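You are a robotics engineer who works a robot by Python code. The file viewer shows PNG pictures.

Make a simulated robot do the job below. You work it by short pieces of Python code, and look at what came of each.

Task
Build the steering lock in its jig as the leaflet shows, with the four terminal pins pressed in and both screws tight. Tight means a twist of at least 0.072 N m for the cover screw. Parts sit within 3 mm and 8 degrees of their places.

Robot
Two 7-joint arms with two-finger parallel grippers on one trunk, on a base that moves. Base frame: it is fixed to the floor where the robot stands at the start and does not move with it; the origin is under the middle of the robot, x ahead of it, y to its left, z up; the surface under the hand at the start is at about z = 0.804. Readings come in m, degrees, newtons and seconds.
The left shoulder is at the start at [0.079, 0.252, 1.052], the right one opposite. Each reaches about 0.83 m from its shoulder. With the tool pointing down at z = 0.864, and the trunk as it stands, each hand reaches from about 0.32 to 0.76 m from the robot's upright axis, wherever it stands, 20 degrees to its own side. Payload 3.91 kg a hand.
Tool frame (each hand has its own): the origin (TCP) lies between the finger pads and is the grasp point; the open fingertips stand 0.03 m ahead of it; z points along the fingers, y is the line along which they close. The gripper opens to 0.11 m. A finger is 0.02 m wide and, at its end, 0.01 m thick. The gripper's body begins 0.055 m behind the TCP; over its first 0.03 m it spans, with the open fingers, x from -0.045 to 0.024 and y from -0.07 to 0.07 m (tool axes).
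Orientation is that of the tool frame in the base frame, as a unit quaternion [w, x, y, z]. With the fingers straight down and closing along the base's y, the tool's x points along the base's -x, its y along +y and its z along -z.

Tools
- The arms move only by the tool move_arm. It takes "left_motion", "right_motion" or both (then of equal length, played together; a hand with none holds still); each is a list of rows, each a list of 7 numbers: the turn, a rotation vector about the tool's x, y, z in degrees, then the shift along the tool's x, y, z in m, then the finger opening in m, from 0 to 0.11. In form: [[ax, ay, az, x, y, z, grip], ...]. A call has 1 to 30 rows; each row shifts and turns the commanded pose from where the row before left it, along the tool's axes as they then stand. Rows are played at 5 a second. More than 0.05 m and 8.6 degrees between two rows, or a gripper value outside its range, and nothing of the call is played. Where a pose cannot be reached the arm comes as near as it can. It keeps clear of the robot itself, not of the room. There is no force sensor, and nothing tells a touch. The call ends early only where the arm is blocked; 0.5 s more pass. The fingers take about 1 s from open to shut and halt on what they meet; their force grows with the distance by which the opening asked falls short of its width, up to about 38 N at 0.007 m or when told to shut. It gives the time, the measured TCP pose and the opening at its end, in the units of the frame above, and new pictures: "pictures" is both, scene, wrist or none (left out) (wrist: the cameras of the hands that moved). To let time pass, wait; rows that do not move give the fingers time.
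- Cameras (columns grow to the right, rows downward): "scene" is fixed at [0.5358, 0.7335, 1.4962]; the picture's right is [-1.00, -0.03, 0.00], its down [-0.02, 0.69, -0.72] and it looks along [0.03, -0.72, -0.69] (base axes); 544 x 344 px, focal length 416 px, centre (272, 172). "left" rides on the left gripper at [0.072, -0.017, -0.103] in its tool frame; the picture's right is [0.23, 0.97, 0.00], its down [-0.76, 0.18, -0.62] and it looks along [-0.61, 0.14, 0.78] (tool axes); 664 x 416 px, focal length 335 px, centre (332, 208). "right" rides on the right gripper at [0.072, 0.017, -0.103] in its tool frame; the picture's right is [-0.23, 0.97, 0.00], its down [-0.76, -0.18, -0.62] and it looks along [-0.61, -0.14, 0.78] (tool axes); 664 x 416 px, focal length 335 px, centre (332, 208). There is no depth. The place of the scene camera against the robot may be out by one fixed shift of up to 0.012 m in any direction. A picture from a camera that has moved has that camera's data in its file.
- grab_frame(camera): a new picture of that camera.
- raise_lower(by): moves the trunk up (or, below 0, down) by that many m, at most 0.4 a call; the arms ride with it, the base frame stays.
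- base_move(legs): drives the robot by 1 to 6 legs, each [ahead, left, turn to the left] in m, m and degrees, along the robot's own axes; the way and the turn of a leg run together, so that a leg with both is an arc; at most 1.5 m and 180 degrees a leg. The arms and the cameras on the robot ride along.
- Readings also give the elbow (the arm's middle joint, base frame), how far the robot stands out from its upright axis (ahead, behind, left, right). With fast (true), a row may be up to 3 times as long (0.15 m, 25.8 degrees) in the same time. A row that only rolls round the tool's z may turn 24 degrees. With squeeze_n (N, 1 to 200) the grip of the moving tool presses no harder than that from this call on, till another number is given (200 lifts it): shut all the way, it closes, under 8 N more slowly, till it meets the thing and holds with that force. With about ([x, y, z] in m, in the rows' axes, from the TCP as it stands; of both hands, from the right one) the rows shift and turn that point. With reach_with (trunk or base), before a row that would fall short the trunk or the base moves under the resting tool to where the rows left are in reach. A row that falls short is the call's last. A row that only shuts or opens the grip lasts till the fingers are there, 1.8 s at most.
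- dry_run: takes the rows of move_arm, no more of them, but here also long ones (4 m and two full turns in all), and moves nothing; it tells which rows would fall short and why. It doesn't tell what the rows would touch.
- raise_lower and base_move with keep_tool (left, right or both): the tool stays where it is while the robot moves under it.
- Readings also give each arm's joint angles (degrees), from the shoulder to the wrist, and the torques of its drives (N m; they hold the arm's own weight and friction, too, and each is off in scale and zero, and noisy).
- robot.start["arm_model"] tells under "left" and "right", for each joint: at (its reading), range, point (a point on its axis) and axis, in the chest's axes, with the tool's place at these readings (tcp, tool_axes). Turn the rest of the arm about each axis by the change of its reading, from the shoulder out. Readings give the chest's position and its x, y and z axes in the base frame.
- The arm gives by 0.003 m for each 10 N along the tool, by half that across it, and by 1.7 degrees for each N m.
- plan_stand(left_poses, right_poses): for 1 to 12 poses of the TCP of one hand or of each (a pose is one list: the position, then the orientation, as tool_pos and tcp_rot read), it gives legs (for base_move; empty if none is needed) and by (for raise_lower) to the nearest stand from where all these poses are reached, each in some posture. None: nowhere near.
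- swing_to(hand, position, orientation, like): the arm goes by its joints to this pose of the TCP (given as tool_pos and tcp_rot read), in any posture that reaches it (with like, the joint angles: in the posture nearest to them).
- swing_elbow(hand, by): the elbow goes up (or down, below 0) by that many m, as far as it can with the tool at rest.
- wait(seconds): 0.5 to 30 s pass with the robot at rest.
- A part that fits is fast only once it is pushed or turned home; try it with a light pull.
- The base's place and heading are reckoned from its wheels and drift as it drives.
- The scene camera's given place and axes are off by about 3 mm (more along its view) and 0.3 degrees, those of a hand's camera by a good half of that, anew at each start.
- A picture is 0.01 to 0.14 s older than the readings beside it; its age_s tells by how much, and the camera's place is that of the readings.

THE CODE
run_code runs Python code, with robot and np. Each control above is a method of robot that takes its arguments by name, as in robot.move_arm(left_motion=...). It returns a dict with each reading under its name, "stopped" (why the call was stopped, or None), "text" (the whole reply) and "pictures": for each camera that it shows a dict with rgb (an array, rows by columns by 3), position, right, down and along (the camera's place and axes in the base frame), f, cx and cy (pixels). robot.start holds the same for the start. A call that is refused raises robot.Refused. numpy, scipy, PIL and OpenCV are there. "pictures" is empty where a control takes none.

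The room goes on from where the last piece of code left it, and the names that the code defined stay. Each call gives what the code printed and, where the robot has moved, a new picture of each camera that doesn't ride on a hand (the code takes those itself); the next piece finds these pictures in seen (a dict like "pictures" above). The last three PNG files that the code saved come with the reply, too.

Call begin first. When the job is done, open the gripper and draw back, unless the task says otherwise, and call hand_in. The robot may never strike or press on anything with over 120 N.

Request:
begin()

```text
The code runs in /workdir/runs/start0.
t: 0.0
left_tool_pos: [0.3204, 0.1772, 1.124]
left_tcp_rot: [0.0, 0.0, 1.0, 0.0]
left_grip_width: 0.1101
left_joint angles: [145.6, 40.6, -60.9, 121.6, 131.3, -114.5, 95.1]
left_joint torques: [12.4, -0.55, 5.19, -2.52, 0.1, -0.05, -0.07]
left_elbow: [0.3234, 0.4486, 1.1674]
right_tool_pos: [0.4122, -0.1272, 1.1232]
right_tcp_rot: [0.0, 0.001, 1.0, 0.0]
right_grip_width: 0.11
right_joint angles: [143.8, 30.1, -68.2, 103.9, -62.1, 115.2, -96.3]
right_joint torques: [14.87, -1.21, 6.8, -3.42, 0.2, -0.03, -0.07]
right_elbow: [0.3559, -0.3958, 1.1707]
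trunk travel left (down, up): [-0.314, 0.2]
robot x, y, heading: [0.0016, -0.0007, 0.3]
stands out: [0.462, 0.313, 0.524, 0.467]
chest position: [0.0613, -0.0005, 1.0625]
chest axes: [[0.8399, 0.0, -0.5427], [0.0, 1.0, 0.0], [0.5427, 0.0, 0.8399]]
at 0 s; pictures: scene
```

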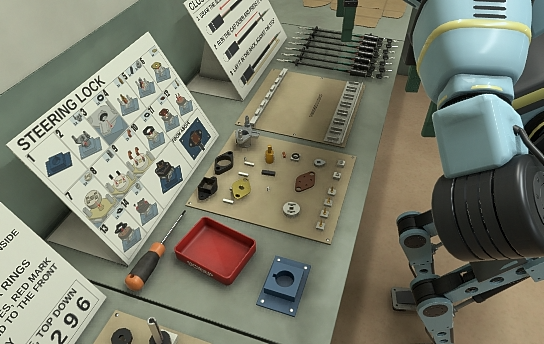

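```python
import numpy as np, json
from PIL import Image
print(robot.start.keys())
print(robot.start['text'])
print(robot.start['arm_model'])
for c in ['left','right','scene']:
    r=robot.grab_frame(camera=c)
    p=r['pictures'][c]
    print(c,{k:v for k,v in p.items() if k!='rgb'})
    im=Image.fromarray(p['rgb'])
    if c=='scene': im=im.resize((im.width*3,im.height*3),Image.LANCZOS)
    im.save(c+'.png')
print([m for m in dir(robot) if not m.startswith('_')])
```

```text
dict_keys(['stopped', 'text', 't', 'left_tool_pos', 'left_tcp_rot', 'left_grip_width', 'left_joint angles', 'left_joint torques', 'left_elbow', 'right_tool_pos', 'right_tcp_rot', 'right_grip_width', 'right_joint angles', 'right_joint torques', 'right_elbow', 'trunk travel left (down, up)', 'robot x, y, heading', 'stands out', 'chest position', 'chest axes', 'pictures', 'arm_model'])
t: 0.0
left_tool_pos: [0.3204, 0.1772, 1.124]
left_tcp_rot: [0.0, 0.0, 1.0, 0.0]
left_grip_width: 0.1101
left_joint angles: [145.6, 40.6, -60.9, 121.6, 131.3, -114.5, 95.1]
left_joint torques: [12.4, -0.55, 5.19, -2.52, 0.1, -0.05, -0.07]
left_elbow: [0.3234, 0.4486, 1.1674]
right_tool_pos: [0.4122, -0.1272, 1.1232]
right_tcp_rot: [0.0, 0.001, 1.0, 0.0]
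right_grip_width: 0.11
right_joint angles: [143.8, 30.1, -68.2, 103.9, -62.1, 115.2, -96.3]
right_joint torques: [14.87, -1.21, 6.8, -3.42, 0.2, -0.03, -0.07]
right_elbow: [0.3559, -0.3958, 1.1707]
trunk travel left (down, up): [-0.314, 0.2]
robot x, y, heading: [0.0016, -0.0007, 0.3]
stands out: [0.462, 0.313, 0.524, 0.467]
chest position: [0.0613, -0.0005, 1.0625]
chest axes: [[0.8399, 0.0, -0.5427], [0.0, 1.0, 0.0], [0.5427, 0.0, 0.8399]]
{'left': {'at': [145.62, 40.57, -60.94, 121.6, 131.3, -114.5, 95.09], 'range': [[-66.0, 170.0], [-23.0, 147.0], [-147.0, 147.0], [2.0, 144.0], [-164.0, 164.0], [-115.0, 115.0], [-172.0, 172.0]], 'point': [[0.02, 0.182, 0.0], [0.02, 0.252, 0.0], [0.0628, 0.3169, 0.0626], [0.1604, 0.4485, 0.2309], [0.1413, 0.3656, 0.2886], [0.0801, 0.1763, 0.3522], [0.11, 0.1763, 0.306]], 'axis': [[0.0, -1.0, 0.0], [-0.8253, 0.0, 0.5647], [-0.429, -0.6504, -0.6269], [0.8998, -0.3689, -0.2329], [0.2928, 0.9063, -0.3047], [-0.8369, 0.0887, -0.5401], [-0.5423, 0.0001, 0.8402]], 'slides': [False, False, False, False, False, False, False], 'tcp': [0.1832, 0.1762, 0.1926], 'tool_axes': [[-0.8402, 0.0, -0.5423], [0.0001, 1.0, -0.0001], [0.5423, -0.0001, -0.8402]]}, 'right': {'at': [143.82, 30.14, -68.19, 103.86, -62.12, 115.16, -96.35], 'range': [[-66.0, 170.0], [-23.0, 147.0], [-147.0, 147.0], [2.0, 144.0], [-164.0, 164.0], [-115.0, 115.0], [-172.0, 172.0]], 'point': [[0.02, -0.182, 0.0], [0.02, -0.252, 0.0], [0.071, -0.3021, 0.0697], [0.1891, -0.395, 0.2502], [0.1895, -0.3154, 0.3152], [0.1589, -0.1274, 0.401], [0.1888, -0.1275, 0.3548]], 'axis': [[0.0, -1.0, 0.0], [0.8072, 0.0, -0.5903], [0.5105, -0.5021, 0.6981], [-0.8595, -0.3213, 0.3975], [-0.1463, 0.8998, 0.411], [-0.8348, 0.1106, -0.5394], [0.5426, -0.0007, -0.84]], 'slides': [False, False, False, False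, False, False, False], 'tcp': [0.262, -0.1276, 0.2414], 'tool_axes': [[-0.84, 0.0001, -0.5426], [0.0004, 1.0, -0.0005], [0.5426, -0.0007, -0.84]]}}
left {'position': array([0.2484, 0.1585, 1.2297]), 'right': array([-2.258e-01,  9.741e-01,  4.000e-04]), 'down': array([0.7624, 0.1765, 0.6226]), 'along': array([ 0.6064,  0.1409, -0.7826]), 'f': 334.7, 'cx': 332.0, 'cy': 208.0, 'age_s': 0.038}
right {'position': array([ 0.3405, -0.1109,  1.2271]), 'right': array([ 0.2286,  0.9735, -0.001 ]), 'down': array([ 0.7613, -0.178 ,  0.6235]), 'along': array([ 0.6067, -0.1432, -0.7818]), 'f': 334.7, 'cx': 332.0, 'cy': 208.0, 'age_s': 0.033}
scene {'position': array([0.5358, 0.7335, 1.4962]), 'right': array([-0.9994, -0.0349,  0.    ]), 'down': array([-0.0242,  0.691 , -0.7225]), 'along': array([ 0.0252, -0.722 , -0.6914]), 'f': 415.8, 'cx': 272.0, 'cy': 172.0, 'age_s': 0.106}
['Refused', 'start']
at 0 s; pictures: left.png, right.png, scene.png
```

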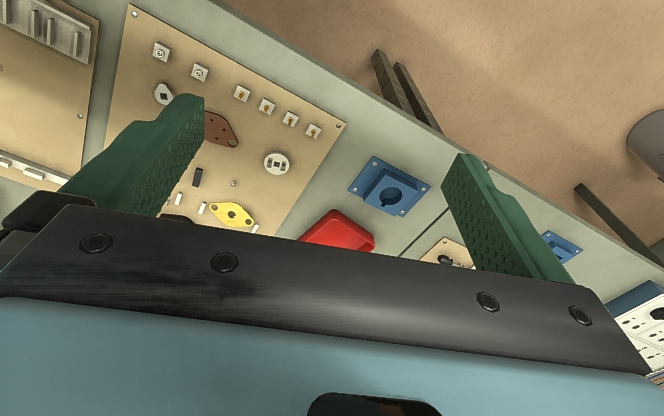

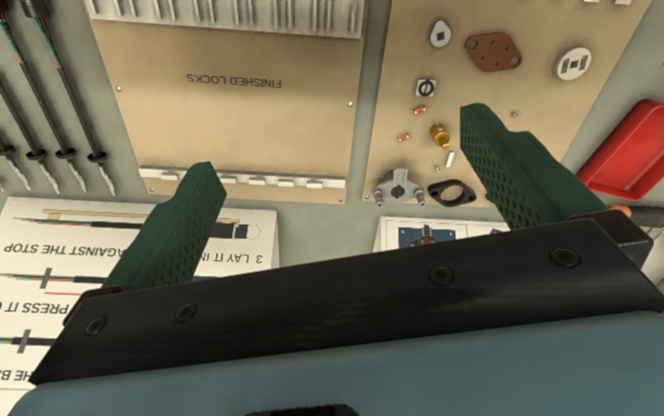

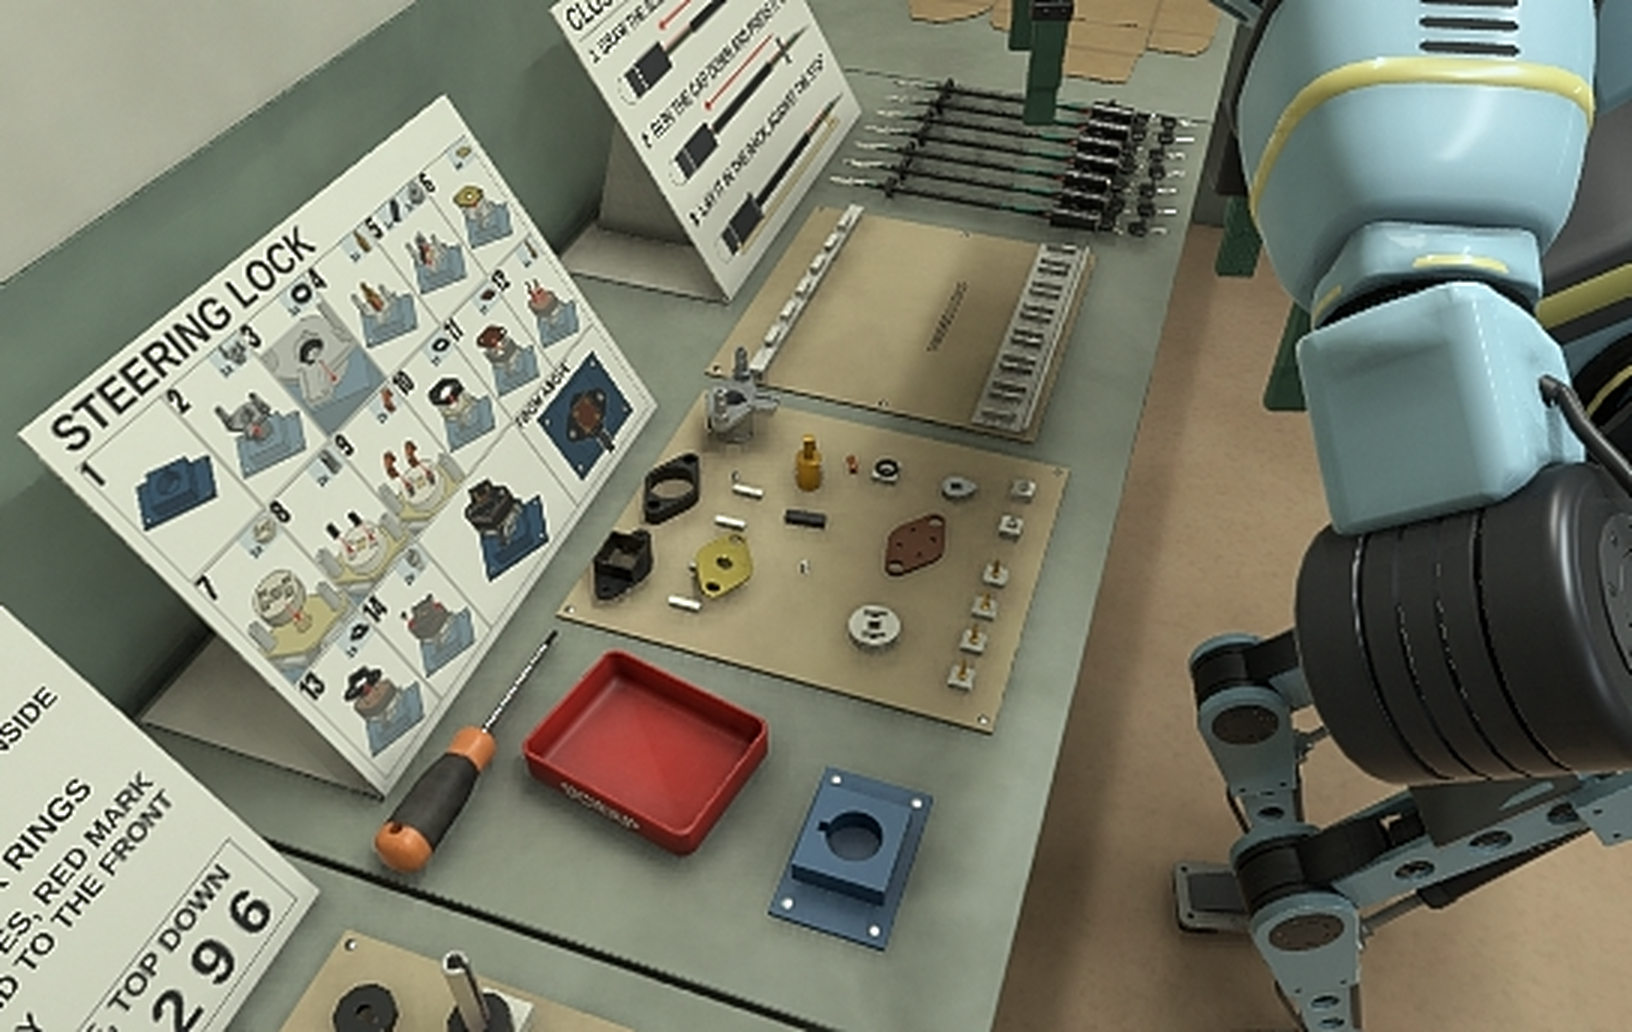

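```python
import time, cv2
from scipy.spatial.transform import Rotation as Rot
np.set_printoptions(precision=4,suppress=True,linewidth=150)
def q2R(q): return Rot.from_quat([q[1],q[2],q[3],q[0]]).as_matrix()
def R2q(R):
    q=Rot.from_matrix(R).as_quat(); return [float(q[3]),float(q[0]),float(q[1]),float(q[2])]
def ray(p,u,v):
    d=np.array(p['along'])+np.array(p['right'])*(u-p['cx'])/p['f']+np.array(p['down'])*(v-p['cy'])/p['f']
    return np.array(p['position']),d/np.linalg.norm(d)
def bp(p,u,v,z):
    o,d=ray(p,u,v); return o+d*(z-o[2])/d[2]
def proj(p,X):
    X=np.array(X,float)-np.array(p['position'])
    zz=X@np.array(p['along'])
    return np.stack([p['cx']+p['f']*(X@np.array(p['right']))/zz,p['cy']+p['f']*(X@np.array(p['down']))/zz],-1)
def tri(obs):
    A=np.zeros((3,3));b=np.zeros(3)
    for p,u,v in obs:
        o,d=ray(p,u,v);M=np.eye(3)-np.outer(d,d);A+=M;b+=M@o
    X=np.linalg.solve(A,b)
    return X,[np.round(proj(p,X)-[u,v],1) for p,u,v in obs]
S0=robot.grab_frame(camera='scene')['pictures']['scene']
pts={'jig':(855,835),'jigc1':(836,779),'jigc2':(917,803),'jigc3':(874,931),'jigc4':(787,903),'board1':(558,615),'board2':(992,730),'board3':(1068,470),'leafBL':(383,797),'leafBR':(657,405),'sd_tip':(553,635),'sd_end':(400,860),'tray':(648,760),'housing':(735,425),'edge1':(1000,1010),'edge2':(1195,220),'rotor':(873,628),'pin1':(961,680),'cover':(620,570)}
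for k,(u,v) in pts.items(): print(k,bp(S0,u/3,v/3,0.804))
```

```text
jig [0.5261 0.3018 0.804 ]
jigc1 [0.5391 0.2602 0.804 ]
jigc2 [0.4863 0.2768 0.804 ]
jigc3 [0.514  0.3667 0.804 ]
jigc4 [0.5667 0.3503 0.804 ]
board1 [0.7484 0.1234 0.804 ]
board2 [0.434 0.217 0.804]
board3 [ 0.3527 -0.0522  0.804 ]
leafBL [0.8329 0.2844 0.804 ]
leafBR [ 0.7066 -0.1264  0.804 ]
sd_tip [0.7485 0.1429 0.804 ]
sd_end [0.8092 0.3295 0.804 ]
tray [0.6647 0.2496 0.804 ]
housing [ 0.6354 -0.1012  0.804 ]
edge1 [0.4425 0.4124 0.804 ]
edge2 [ 0.1728 -0.4601  0.804 ]
rotor [0.5151 0.128  0.804 ]
pin1 [0.4529 0.1744 0.804 ]
cover [0.7093 0.0759 0.804 ]
at 0 s; pictures: none, as the robot has not moved
```

```python
ST={'r':robot.start}
GR={'left':0.11,'right':0.11}
def upd(r):
    if 'left_tool_pos' in r: ST['r']=r
    return r
def pose(h):
    r=ST['r']; return np.array(r[h+'_tool_pos'],float),q2R(r[h+'_tcp_rot'])
RD=np.array([[-1,0,0],[0,1,0],[0,0,-1.]])
def Rz(a): return Rot.from_euler('z',a,degrees=True).as_matrix()
def Ry(a): return Rot.from_euler('y',a,degrees=True).as_matrix()
def Rx(a): return Rot.from_euler('x',a,degrees=True).as_matrix()
def down(yaw=0,pitch=0,roll=0):
    # pitch>0: fingers point forward (away from the camera side)
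    return Rz(yaw)@Ry(-pitch)@Rx(roll)@RD
def mkrows(p0,R0,p1,R1,g,step=0.04,astep=8.0,nmin=1):
    p0=np.array(p0,float);p1=np.array(p1,float)
    rv=Rot.from_matrix(R0.T@R1).as_rotvec()
    n=max(nmin,int(np.ceil(np.linalg.norm(p1-p0)/step)),int(np.ceil(np.degrees(np.linalg.norm(rv))/astep)))
    rows=[];R=R0.copy();dR=Rot.from_rotvec(rv/n).as_matrix()
    for i in range(n):
        rows.append([float(x) for x in list(np.degrees(rv/n))+list(R.T@(p1-p0)/n)+[g]])
        R=R@dR
    return rows
def dry(h,p,R):
    p0,R0=pose(h)
    r=robot.dry_run(**{h+'_motion':mkrows(p0,R0,p,R,GR[h],step=0.1,astep=15)})
    print(r['text'])
    return r
dry('right',[0.55,-0.03,1.08],down(-17,40))
dry('left',[0.58,0.2,1.08],down(-17,40))
```

```text
every row is in reach
every row is in reach
at 0 s; pictures: scene
```

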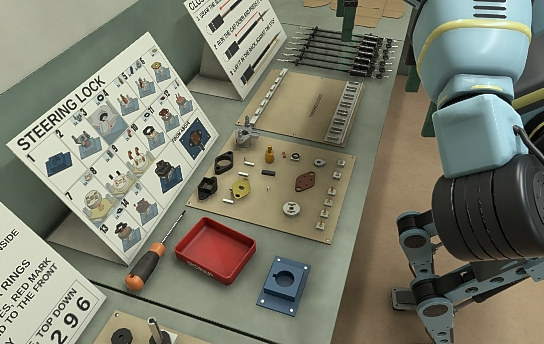

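```python
BL=bp(S0,383/3,797/3,0.804);BR=bp(S0,657/3,405/3,0.804)
e=(BL-BR);print(np.linalg.norm(e),np.degrees(np.arctan2(e[1],e[0])));e/=np.linalg.norm(e)
def rayplane(p,u,v,P,n):
    o,d=ray(p,u,v);return o+d*((np.array(P)-o)@n)/(d@n)
TL=rayplane(S0,20/3,433/3,BL,e);TR=rayplane(S0,445/3,96/3,BR,e)
print(TL,TR,TL-BL,TR-BR)
def play(h,rows,**kw):
    r=None
    for i in range(0,len(rows),30):
        r=upd(robot.move_arm(**{h+'_motion':rows[i:i+30]},**kw))
        if r['stopped']: print('STOPPED',r['stopped']);break
    return r
def goto(h,p,R=None,g=None,step=0.04,astep=8.0,nmin=1,verbose=True,**kw):
    p0,R0=pose(h)
    if R is None:R=R0
    if g is not None:GR[h]=g
    r=play(h,mkrows(p0,R0,p,R,GR[h],step,astep,nmin),**kw)
    p1,R1=pose(h)
    if verbose: print(h,'at',p1,'err mm',np.round((p1-p)*1000,1),'rot err',np.round(np.degrees(Rot.from_matrix(R1@R.T).as_rotvec()),2),'grip',r[h+'_grip_width'],'t',r['t'])
    return r
PIC={}
def snap(c,name=None,scale=2,flip=True,crop=None,save=True):
    r=robot.grab_frame(camera=c);p=r['pictures'][c]
    name=name or c
    PIC[name]=p
    if save:
        im=Image.fromarray(p['rgb'])
        if crop: im=im.crop(crop)
        if flip and c!='scene': im=im.rotate(180)
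        im.resize((int(im.width*scale),int(im.height*scale)),Image.LANCZOS).save(name+'.png')
    return p
r=goto('left',[0.62,0.14,1.08],down(-17,40))
print(r['text'])
snap('left','l1')
```

```text
0.4297527217749583 72.90404152269335
[0.975  0.2407 1.071 ] [ 0.8526 -0.1713  1.0668] [ 0.1421 -0.0437  0.267 ] [ 0.146  -0.0449  0.2628]
left at [0.6203 0.1392 1.0804] err mm [ 0.3 -0.8  0.4] rot err [0.15 0.14 0.16] grip 0.1101 t 2.1
t: 2.1
left_tool_pos: [0.6203, 0.1392, 1.0804]
left_tcp_rot: [0.337, 0.138, 0.93, -0.049]
left_grip_width: 0.1101
left_joint angles: [136.1, 36.3, -77.6, 98.0, 74.9, -80.5, 46.0]
left_joint torques: [17.4, 0.36, 8.35, -0.4, -0.4, 0.44, -0.09]
left_elbow: [0.3569, 0.4239, 1.1232]
right_tool_pos: [0.4121, -0.127, 1.1232]
right_tcp_rot: [0.0, 0.001, 1.0, -0.001]
right_grip_width: 0.11
right_joint angles: [143.9, 30.1, -68.2, 103.8, -62.1, 115.2, -96.3]
right_joint torques: [14.7, -1.0, 6.93, -3.55, 0.23, -0.06, -0.09]
right_elbow: [0.3575, -0.3964, 1.171]
left joints allow a turn about the tool's z of: [220.0, -130.0]
trunk travel left (down, up): [-0.314, 0.2]
robot x, y, heading: [0.0016, -0.0007, 0.3]
stands out: [0.664, 0.314, 0.497, 0.467]
chest position: [0.0625, 0.0005, 1.0629]
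chest axes: [[0.8396, 0.0, -0.5432], [-0.0001, 1.0, -0.0001], [0.5432, 0.0001, 0.8396]]
at 2 s; pictures: scene, l1.png
```

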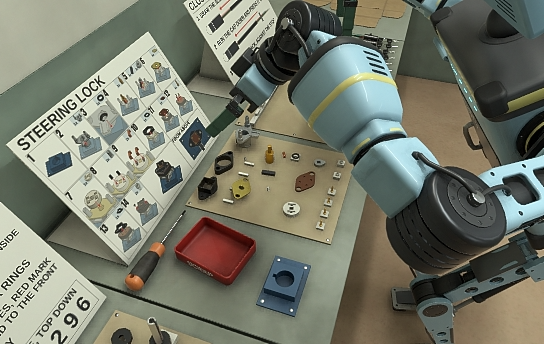

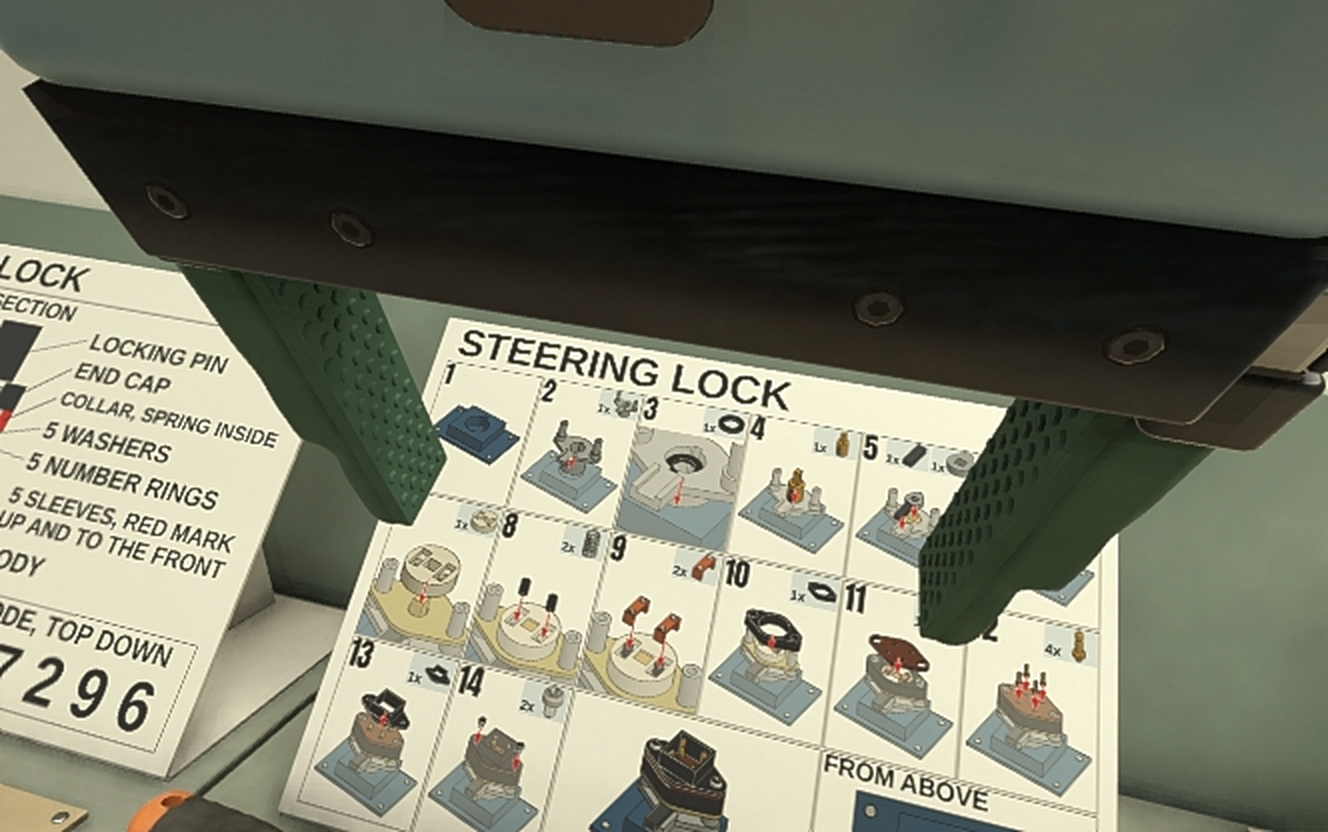

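```python
lu=-e; lv=(BL-TL+BR-TR); lv-=lu*(lv@lu); LH=np.linalg.norm(lv)/2; lv/=np.linalg.norm(lv); ln=np.cross(lv,lu)
print(lu,lv,ln,LH)
if ln[2]<0: ln=-ln
def rect(p,O,U,V,u0,u1,v0,v1,res):
    us=np.arange(u0,u1,res);vs=np.arange(v0,v1,res)
    X=O+us[None,:,None]*U+vs[:,None,None]*V
    uv=proj(p,X).astype(np.float32)-0.5
    return cv2.remap(p['rgb'],uv[...,0],uv[...,1],cv2.INTER_CUBIC)
def leaf(u,v,name,w=0.06,h=0.05,d=0.06):
    P=TL+lu*u+lv*v
    R=down(-17,36)
    # aim at tool point (0,0,d)
    goto('left',P-R@np.array([-0.0,0.0,0.02])+ln*(d-0.0),R)
    p=snap('left',name,save=False)
    Image.fromarray(rect(p,TL,lu,lv,u-w,u+w,v-h,v+h,0.00015)).save(name+'.png')
leaf(0.08,0.09,'la',w=0.09,h=0.07)
Image.fromarray(PIC['la']['rgb']).rotate(180).resize((1328,832),Image.LANCZOS).save('x.png')
```

```text
[-0.294  -0.9558  0.    ] [-0.4725  0.1453 -0.8693] [-0.8308  0.2555  0.4944] 0.3047662254776854
left at [0.8122 0.1869 1.0454] err mm [-35.7  -9.2   6.8] rot err [-0.28 -0.75 -0.35] grip 0.1101 t 4.4
at 4 s; pictures: scene, la.png, x.png
```

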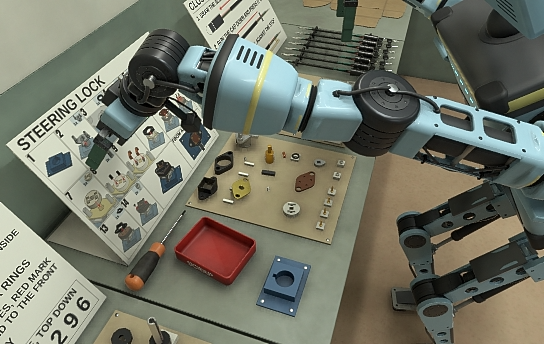

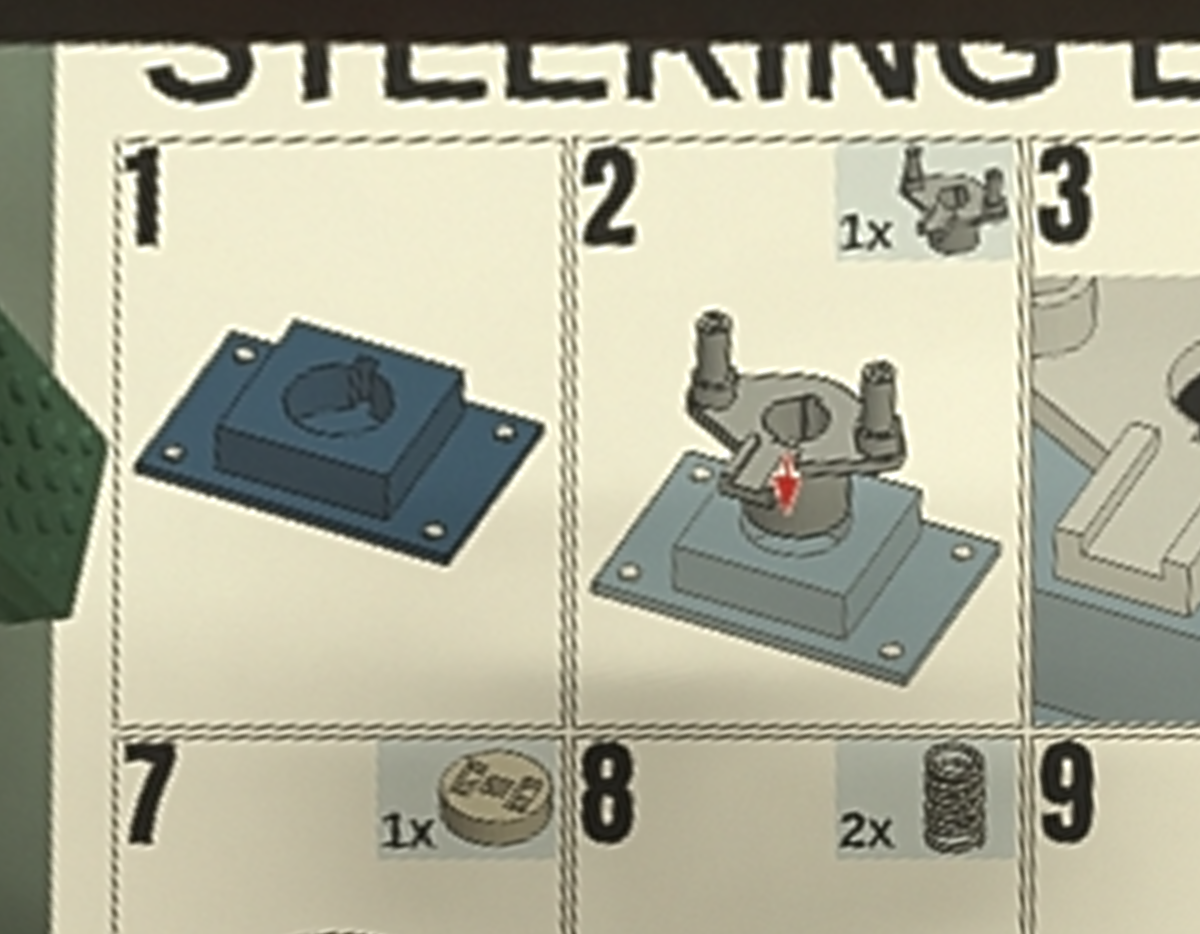

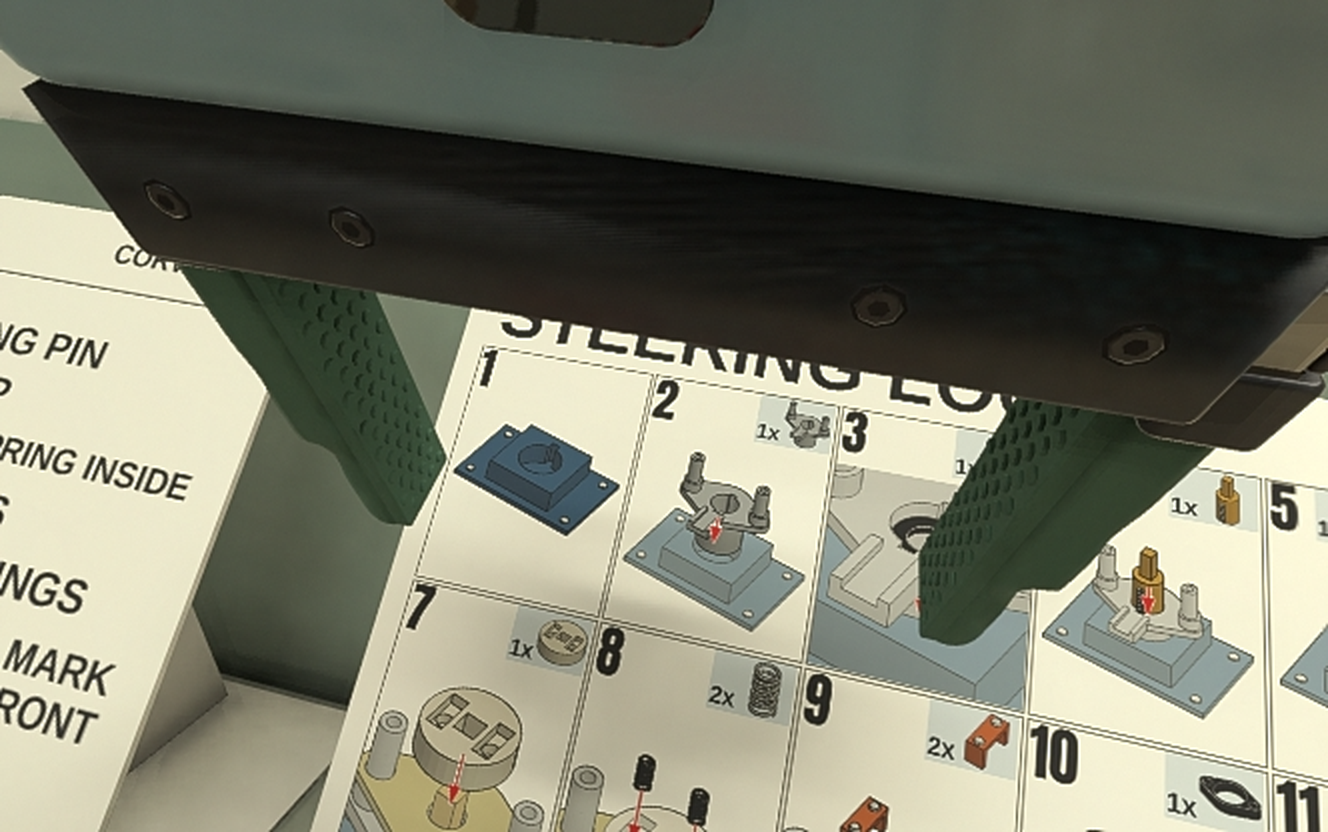

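```python
def leaf(u,v,name,w=0.075,h=0.048,d=0.075):
    P=TL+lu*u+lv*v
    R=down(-17,36)
    goto('left',P-R@np.array([-0.0,0.0,0.02])+ln*(d-0.0),R)
    p=snap('left',name,save=False)
    Image.fromarray(rect(p,TL,lu,lv,u-w,u+w,v-h,v+h,0.00012)).save(name+'.png')
leaf(0.213,0.087,'lb')
leaf(0.35,0.087,'lc')
leaf(0.35,0.175,'lf')
```

```text
left at [0.8006 0.1022 1.0497] err mm [ 2.9 29.9  1. ] rot err [-0.22 -0.36  0.38] grip 0.1101 t 5.6
left at [0.7791 0.0273 1.0481] err mm [21.7 85.9 -0.6] rot err [-0.22 -0.36  0.38] grip 0.1101 t 6.6
left at [ 0.7166 -0.0475  0.9718] err mm [ 0.7 -1.7 -0.4] rot err [-0.17 -0.04  0.01] grip 0.1101 t 7.9
at 8 s; pictures: scene, lb.png, lc.png, lf.png
```

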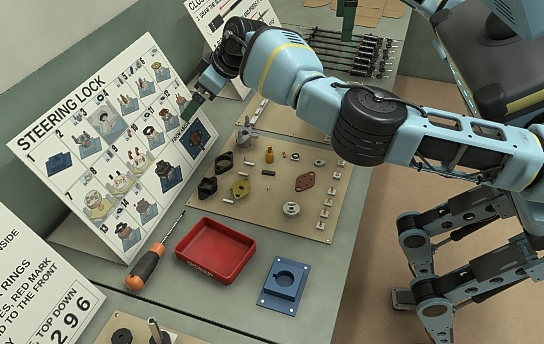

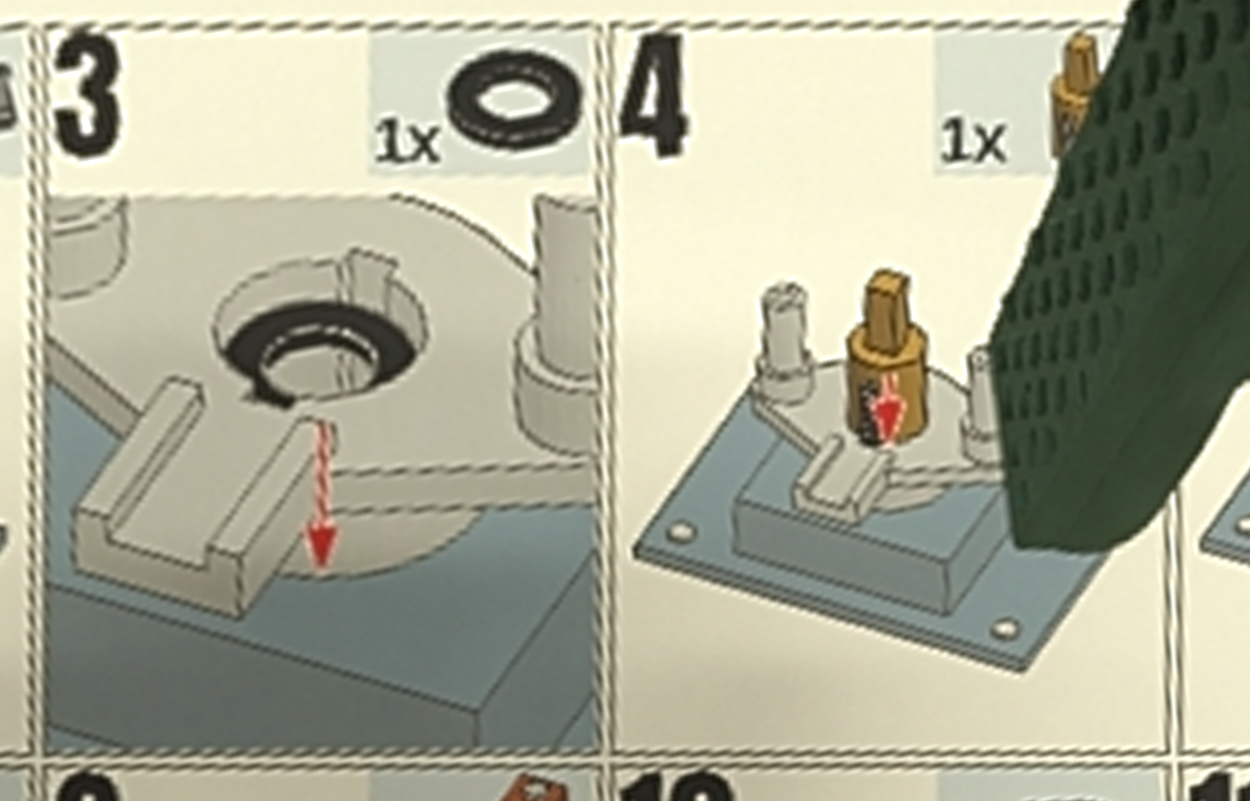

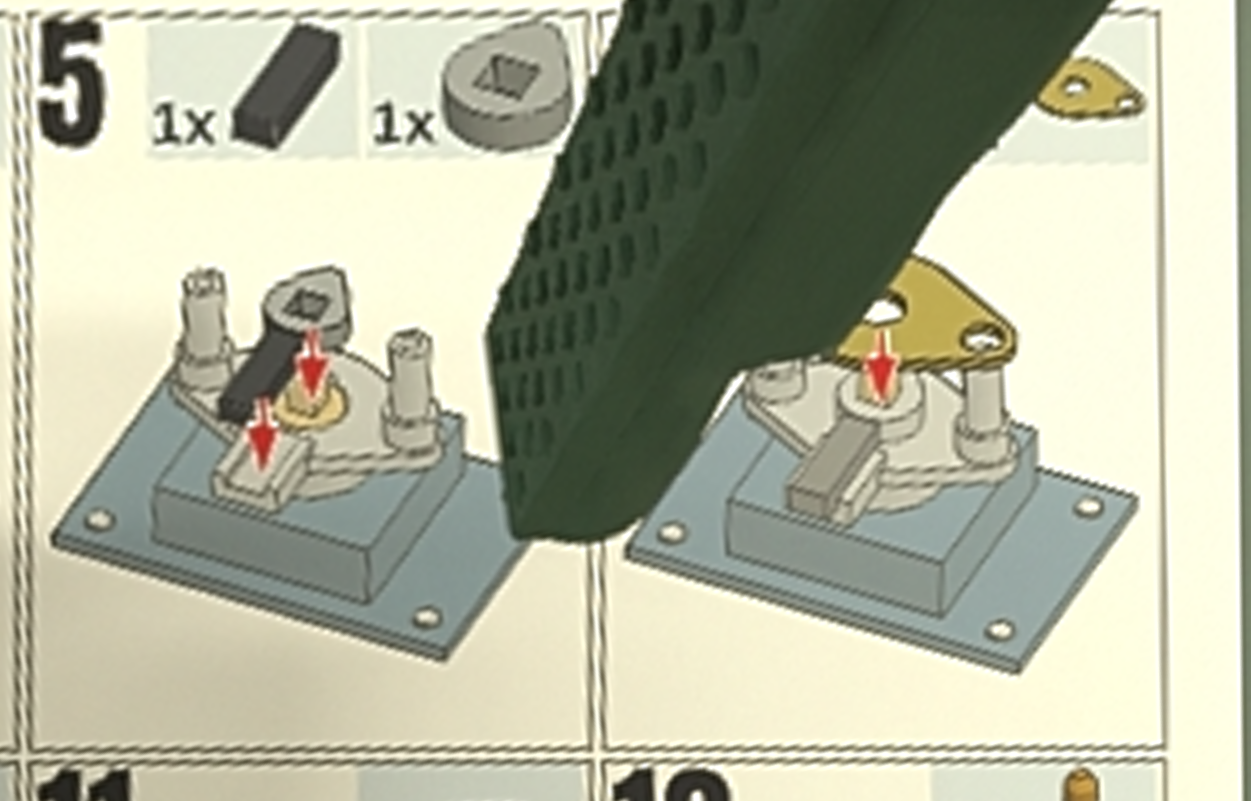

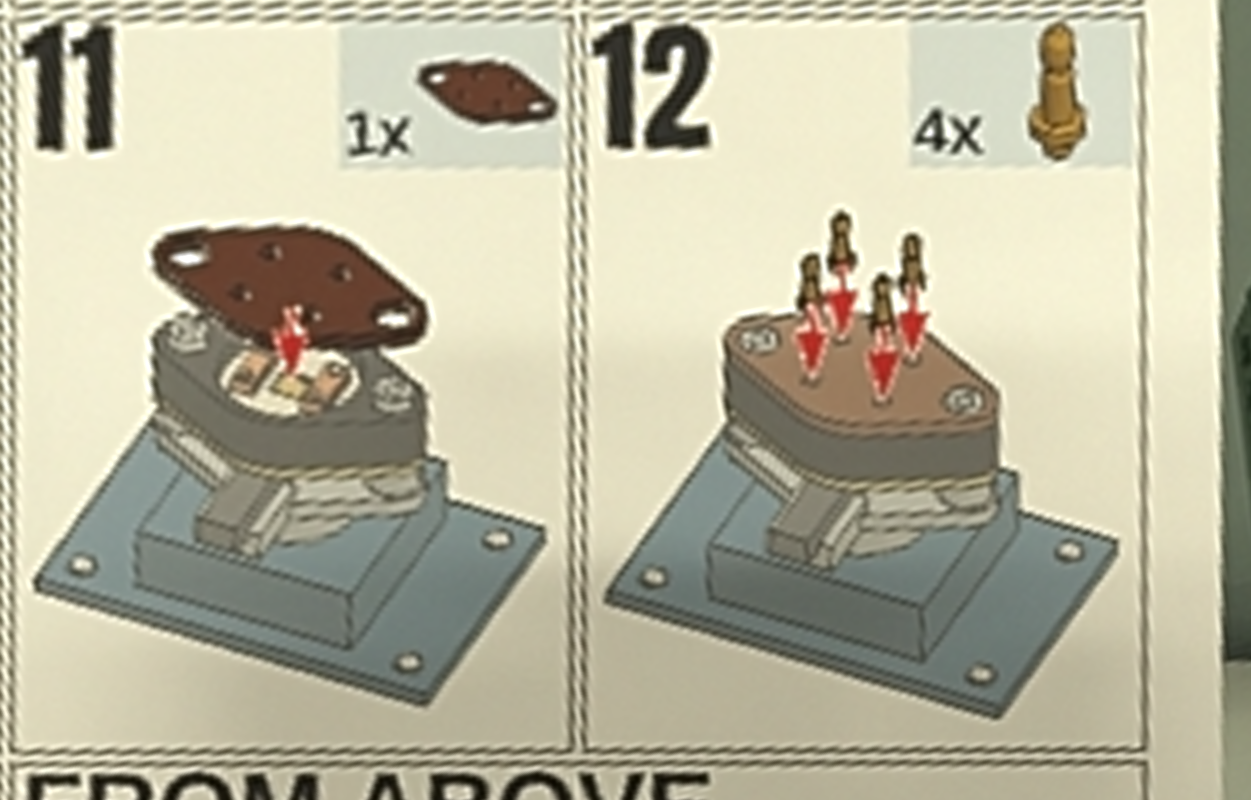

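```python
p=PIC['lf'];Image.fromarray(rect(p,TL,lu,lv,0.275,0.425,0.04,0.135,0.00012)).save('lc2.png')
leaf(0.213,0.175,'le')
leaf(0.075,0.175,'ld')
```

```text
left at [0.7587 0.0858 0.973 ] err mm [2.6 0.7 0.8] rot err [ 0.19  0.16 -0.24] grip 0.1101 t 9.1
left at [0.7951 0.2188 0.9696] err mm [-1.6  1.8 -2.6] rot err [-0.33  0.13  0.2 ] grip 0.1101 t 10.3
at 10 s; pictures: scene, lc2.png, le.png, ld.png
```

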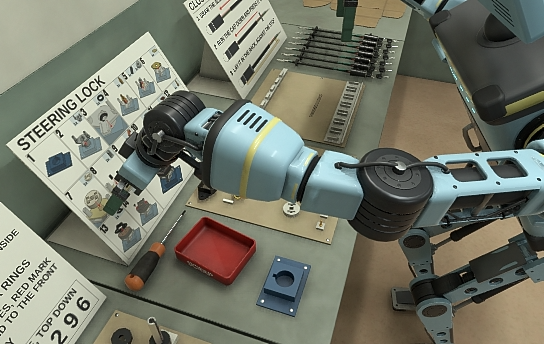

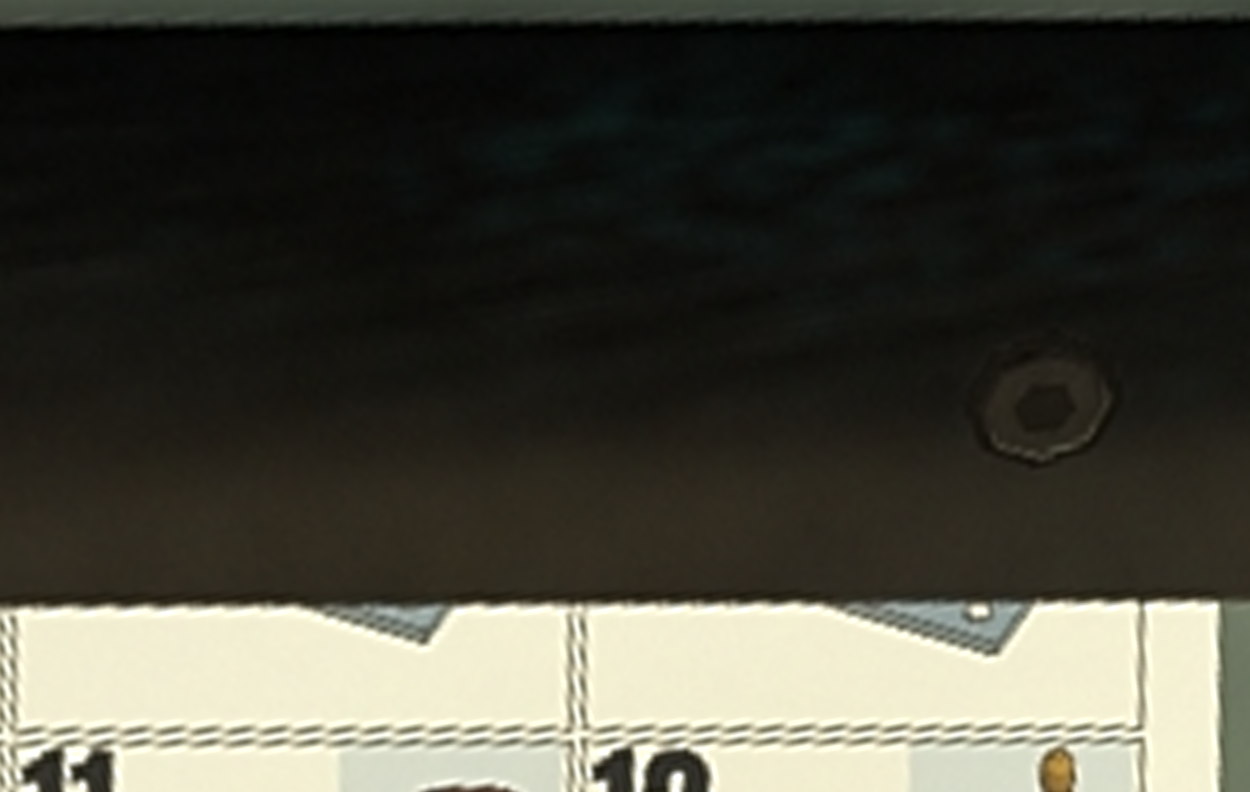

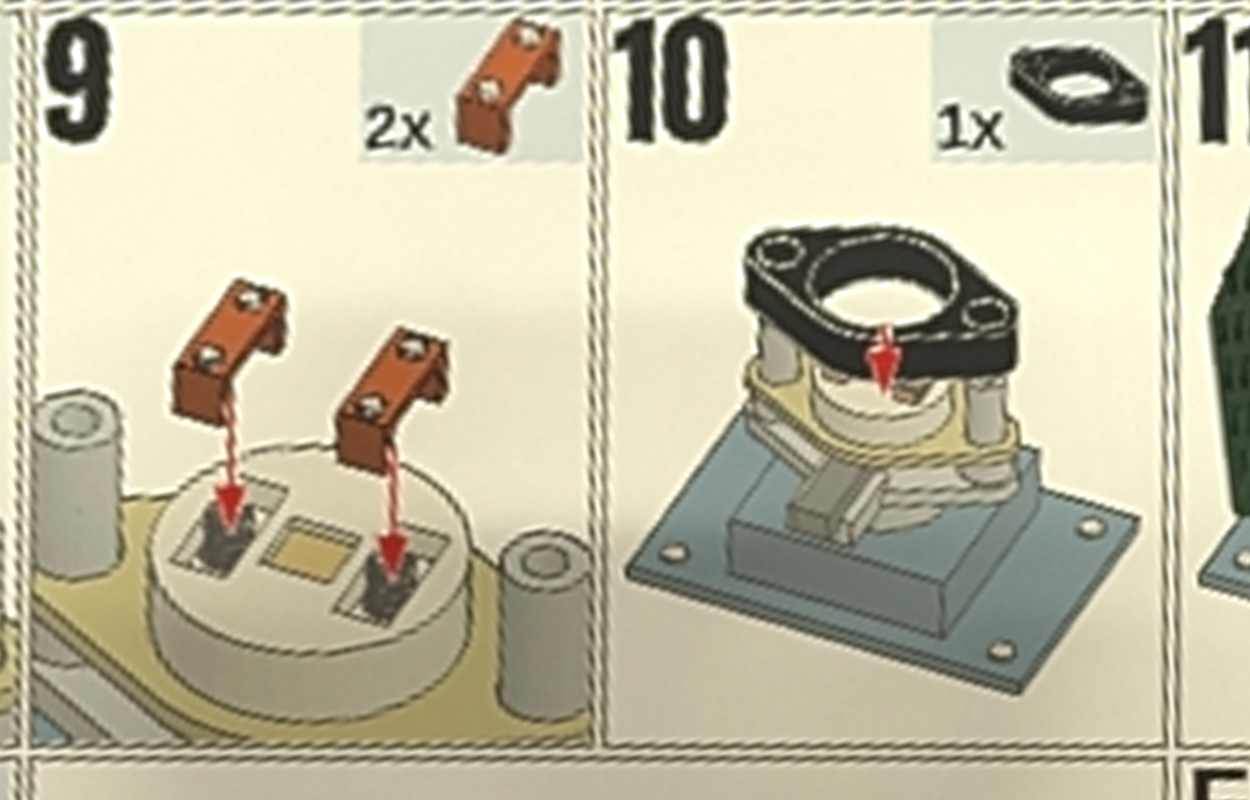

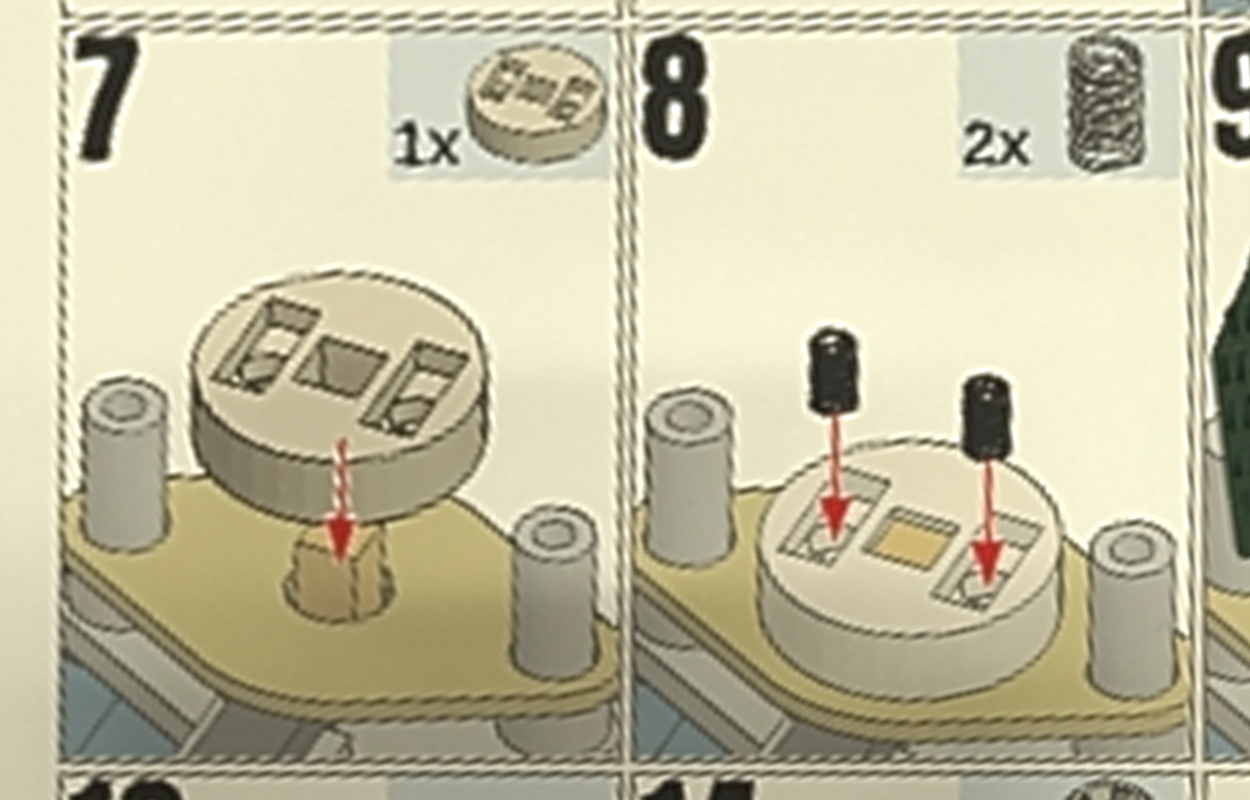

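```python
leaf(0.075,0.255,'lg',d=0.095,h=0.055)
leaf(0.213,0.255,'lh',d=0.095,h=0.055)
leaf(0.35,0.255,'li',d=0.11,h=0.055)
```

```text
left at [0.7415 0.233  0.9162] err mm [-0.8 -0.8  3.7] rot err [ 0.31 -0.22 -0.06] grip 0.1101 t 11.2
left at [0.7027 0.1012 0.9111] err mm [ 1.  -0.7 -1.4] rot err [ 0.03 -0.18  0.08] grip 0.1101 t 12.4
left at [ 0.6474 -0.0235  0.9212] err mm [-1.6  1.8  1.3] rot err [-0.03  0.2   0.05] grip 0.1101 t 13.6
at 14 s; pictures: scene, lg.png, lh.png, li.png
```

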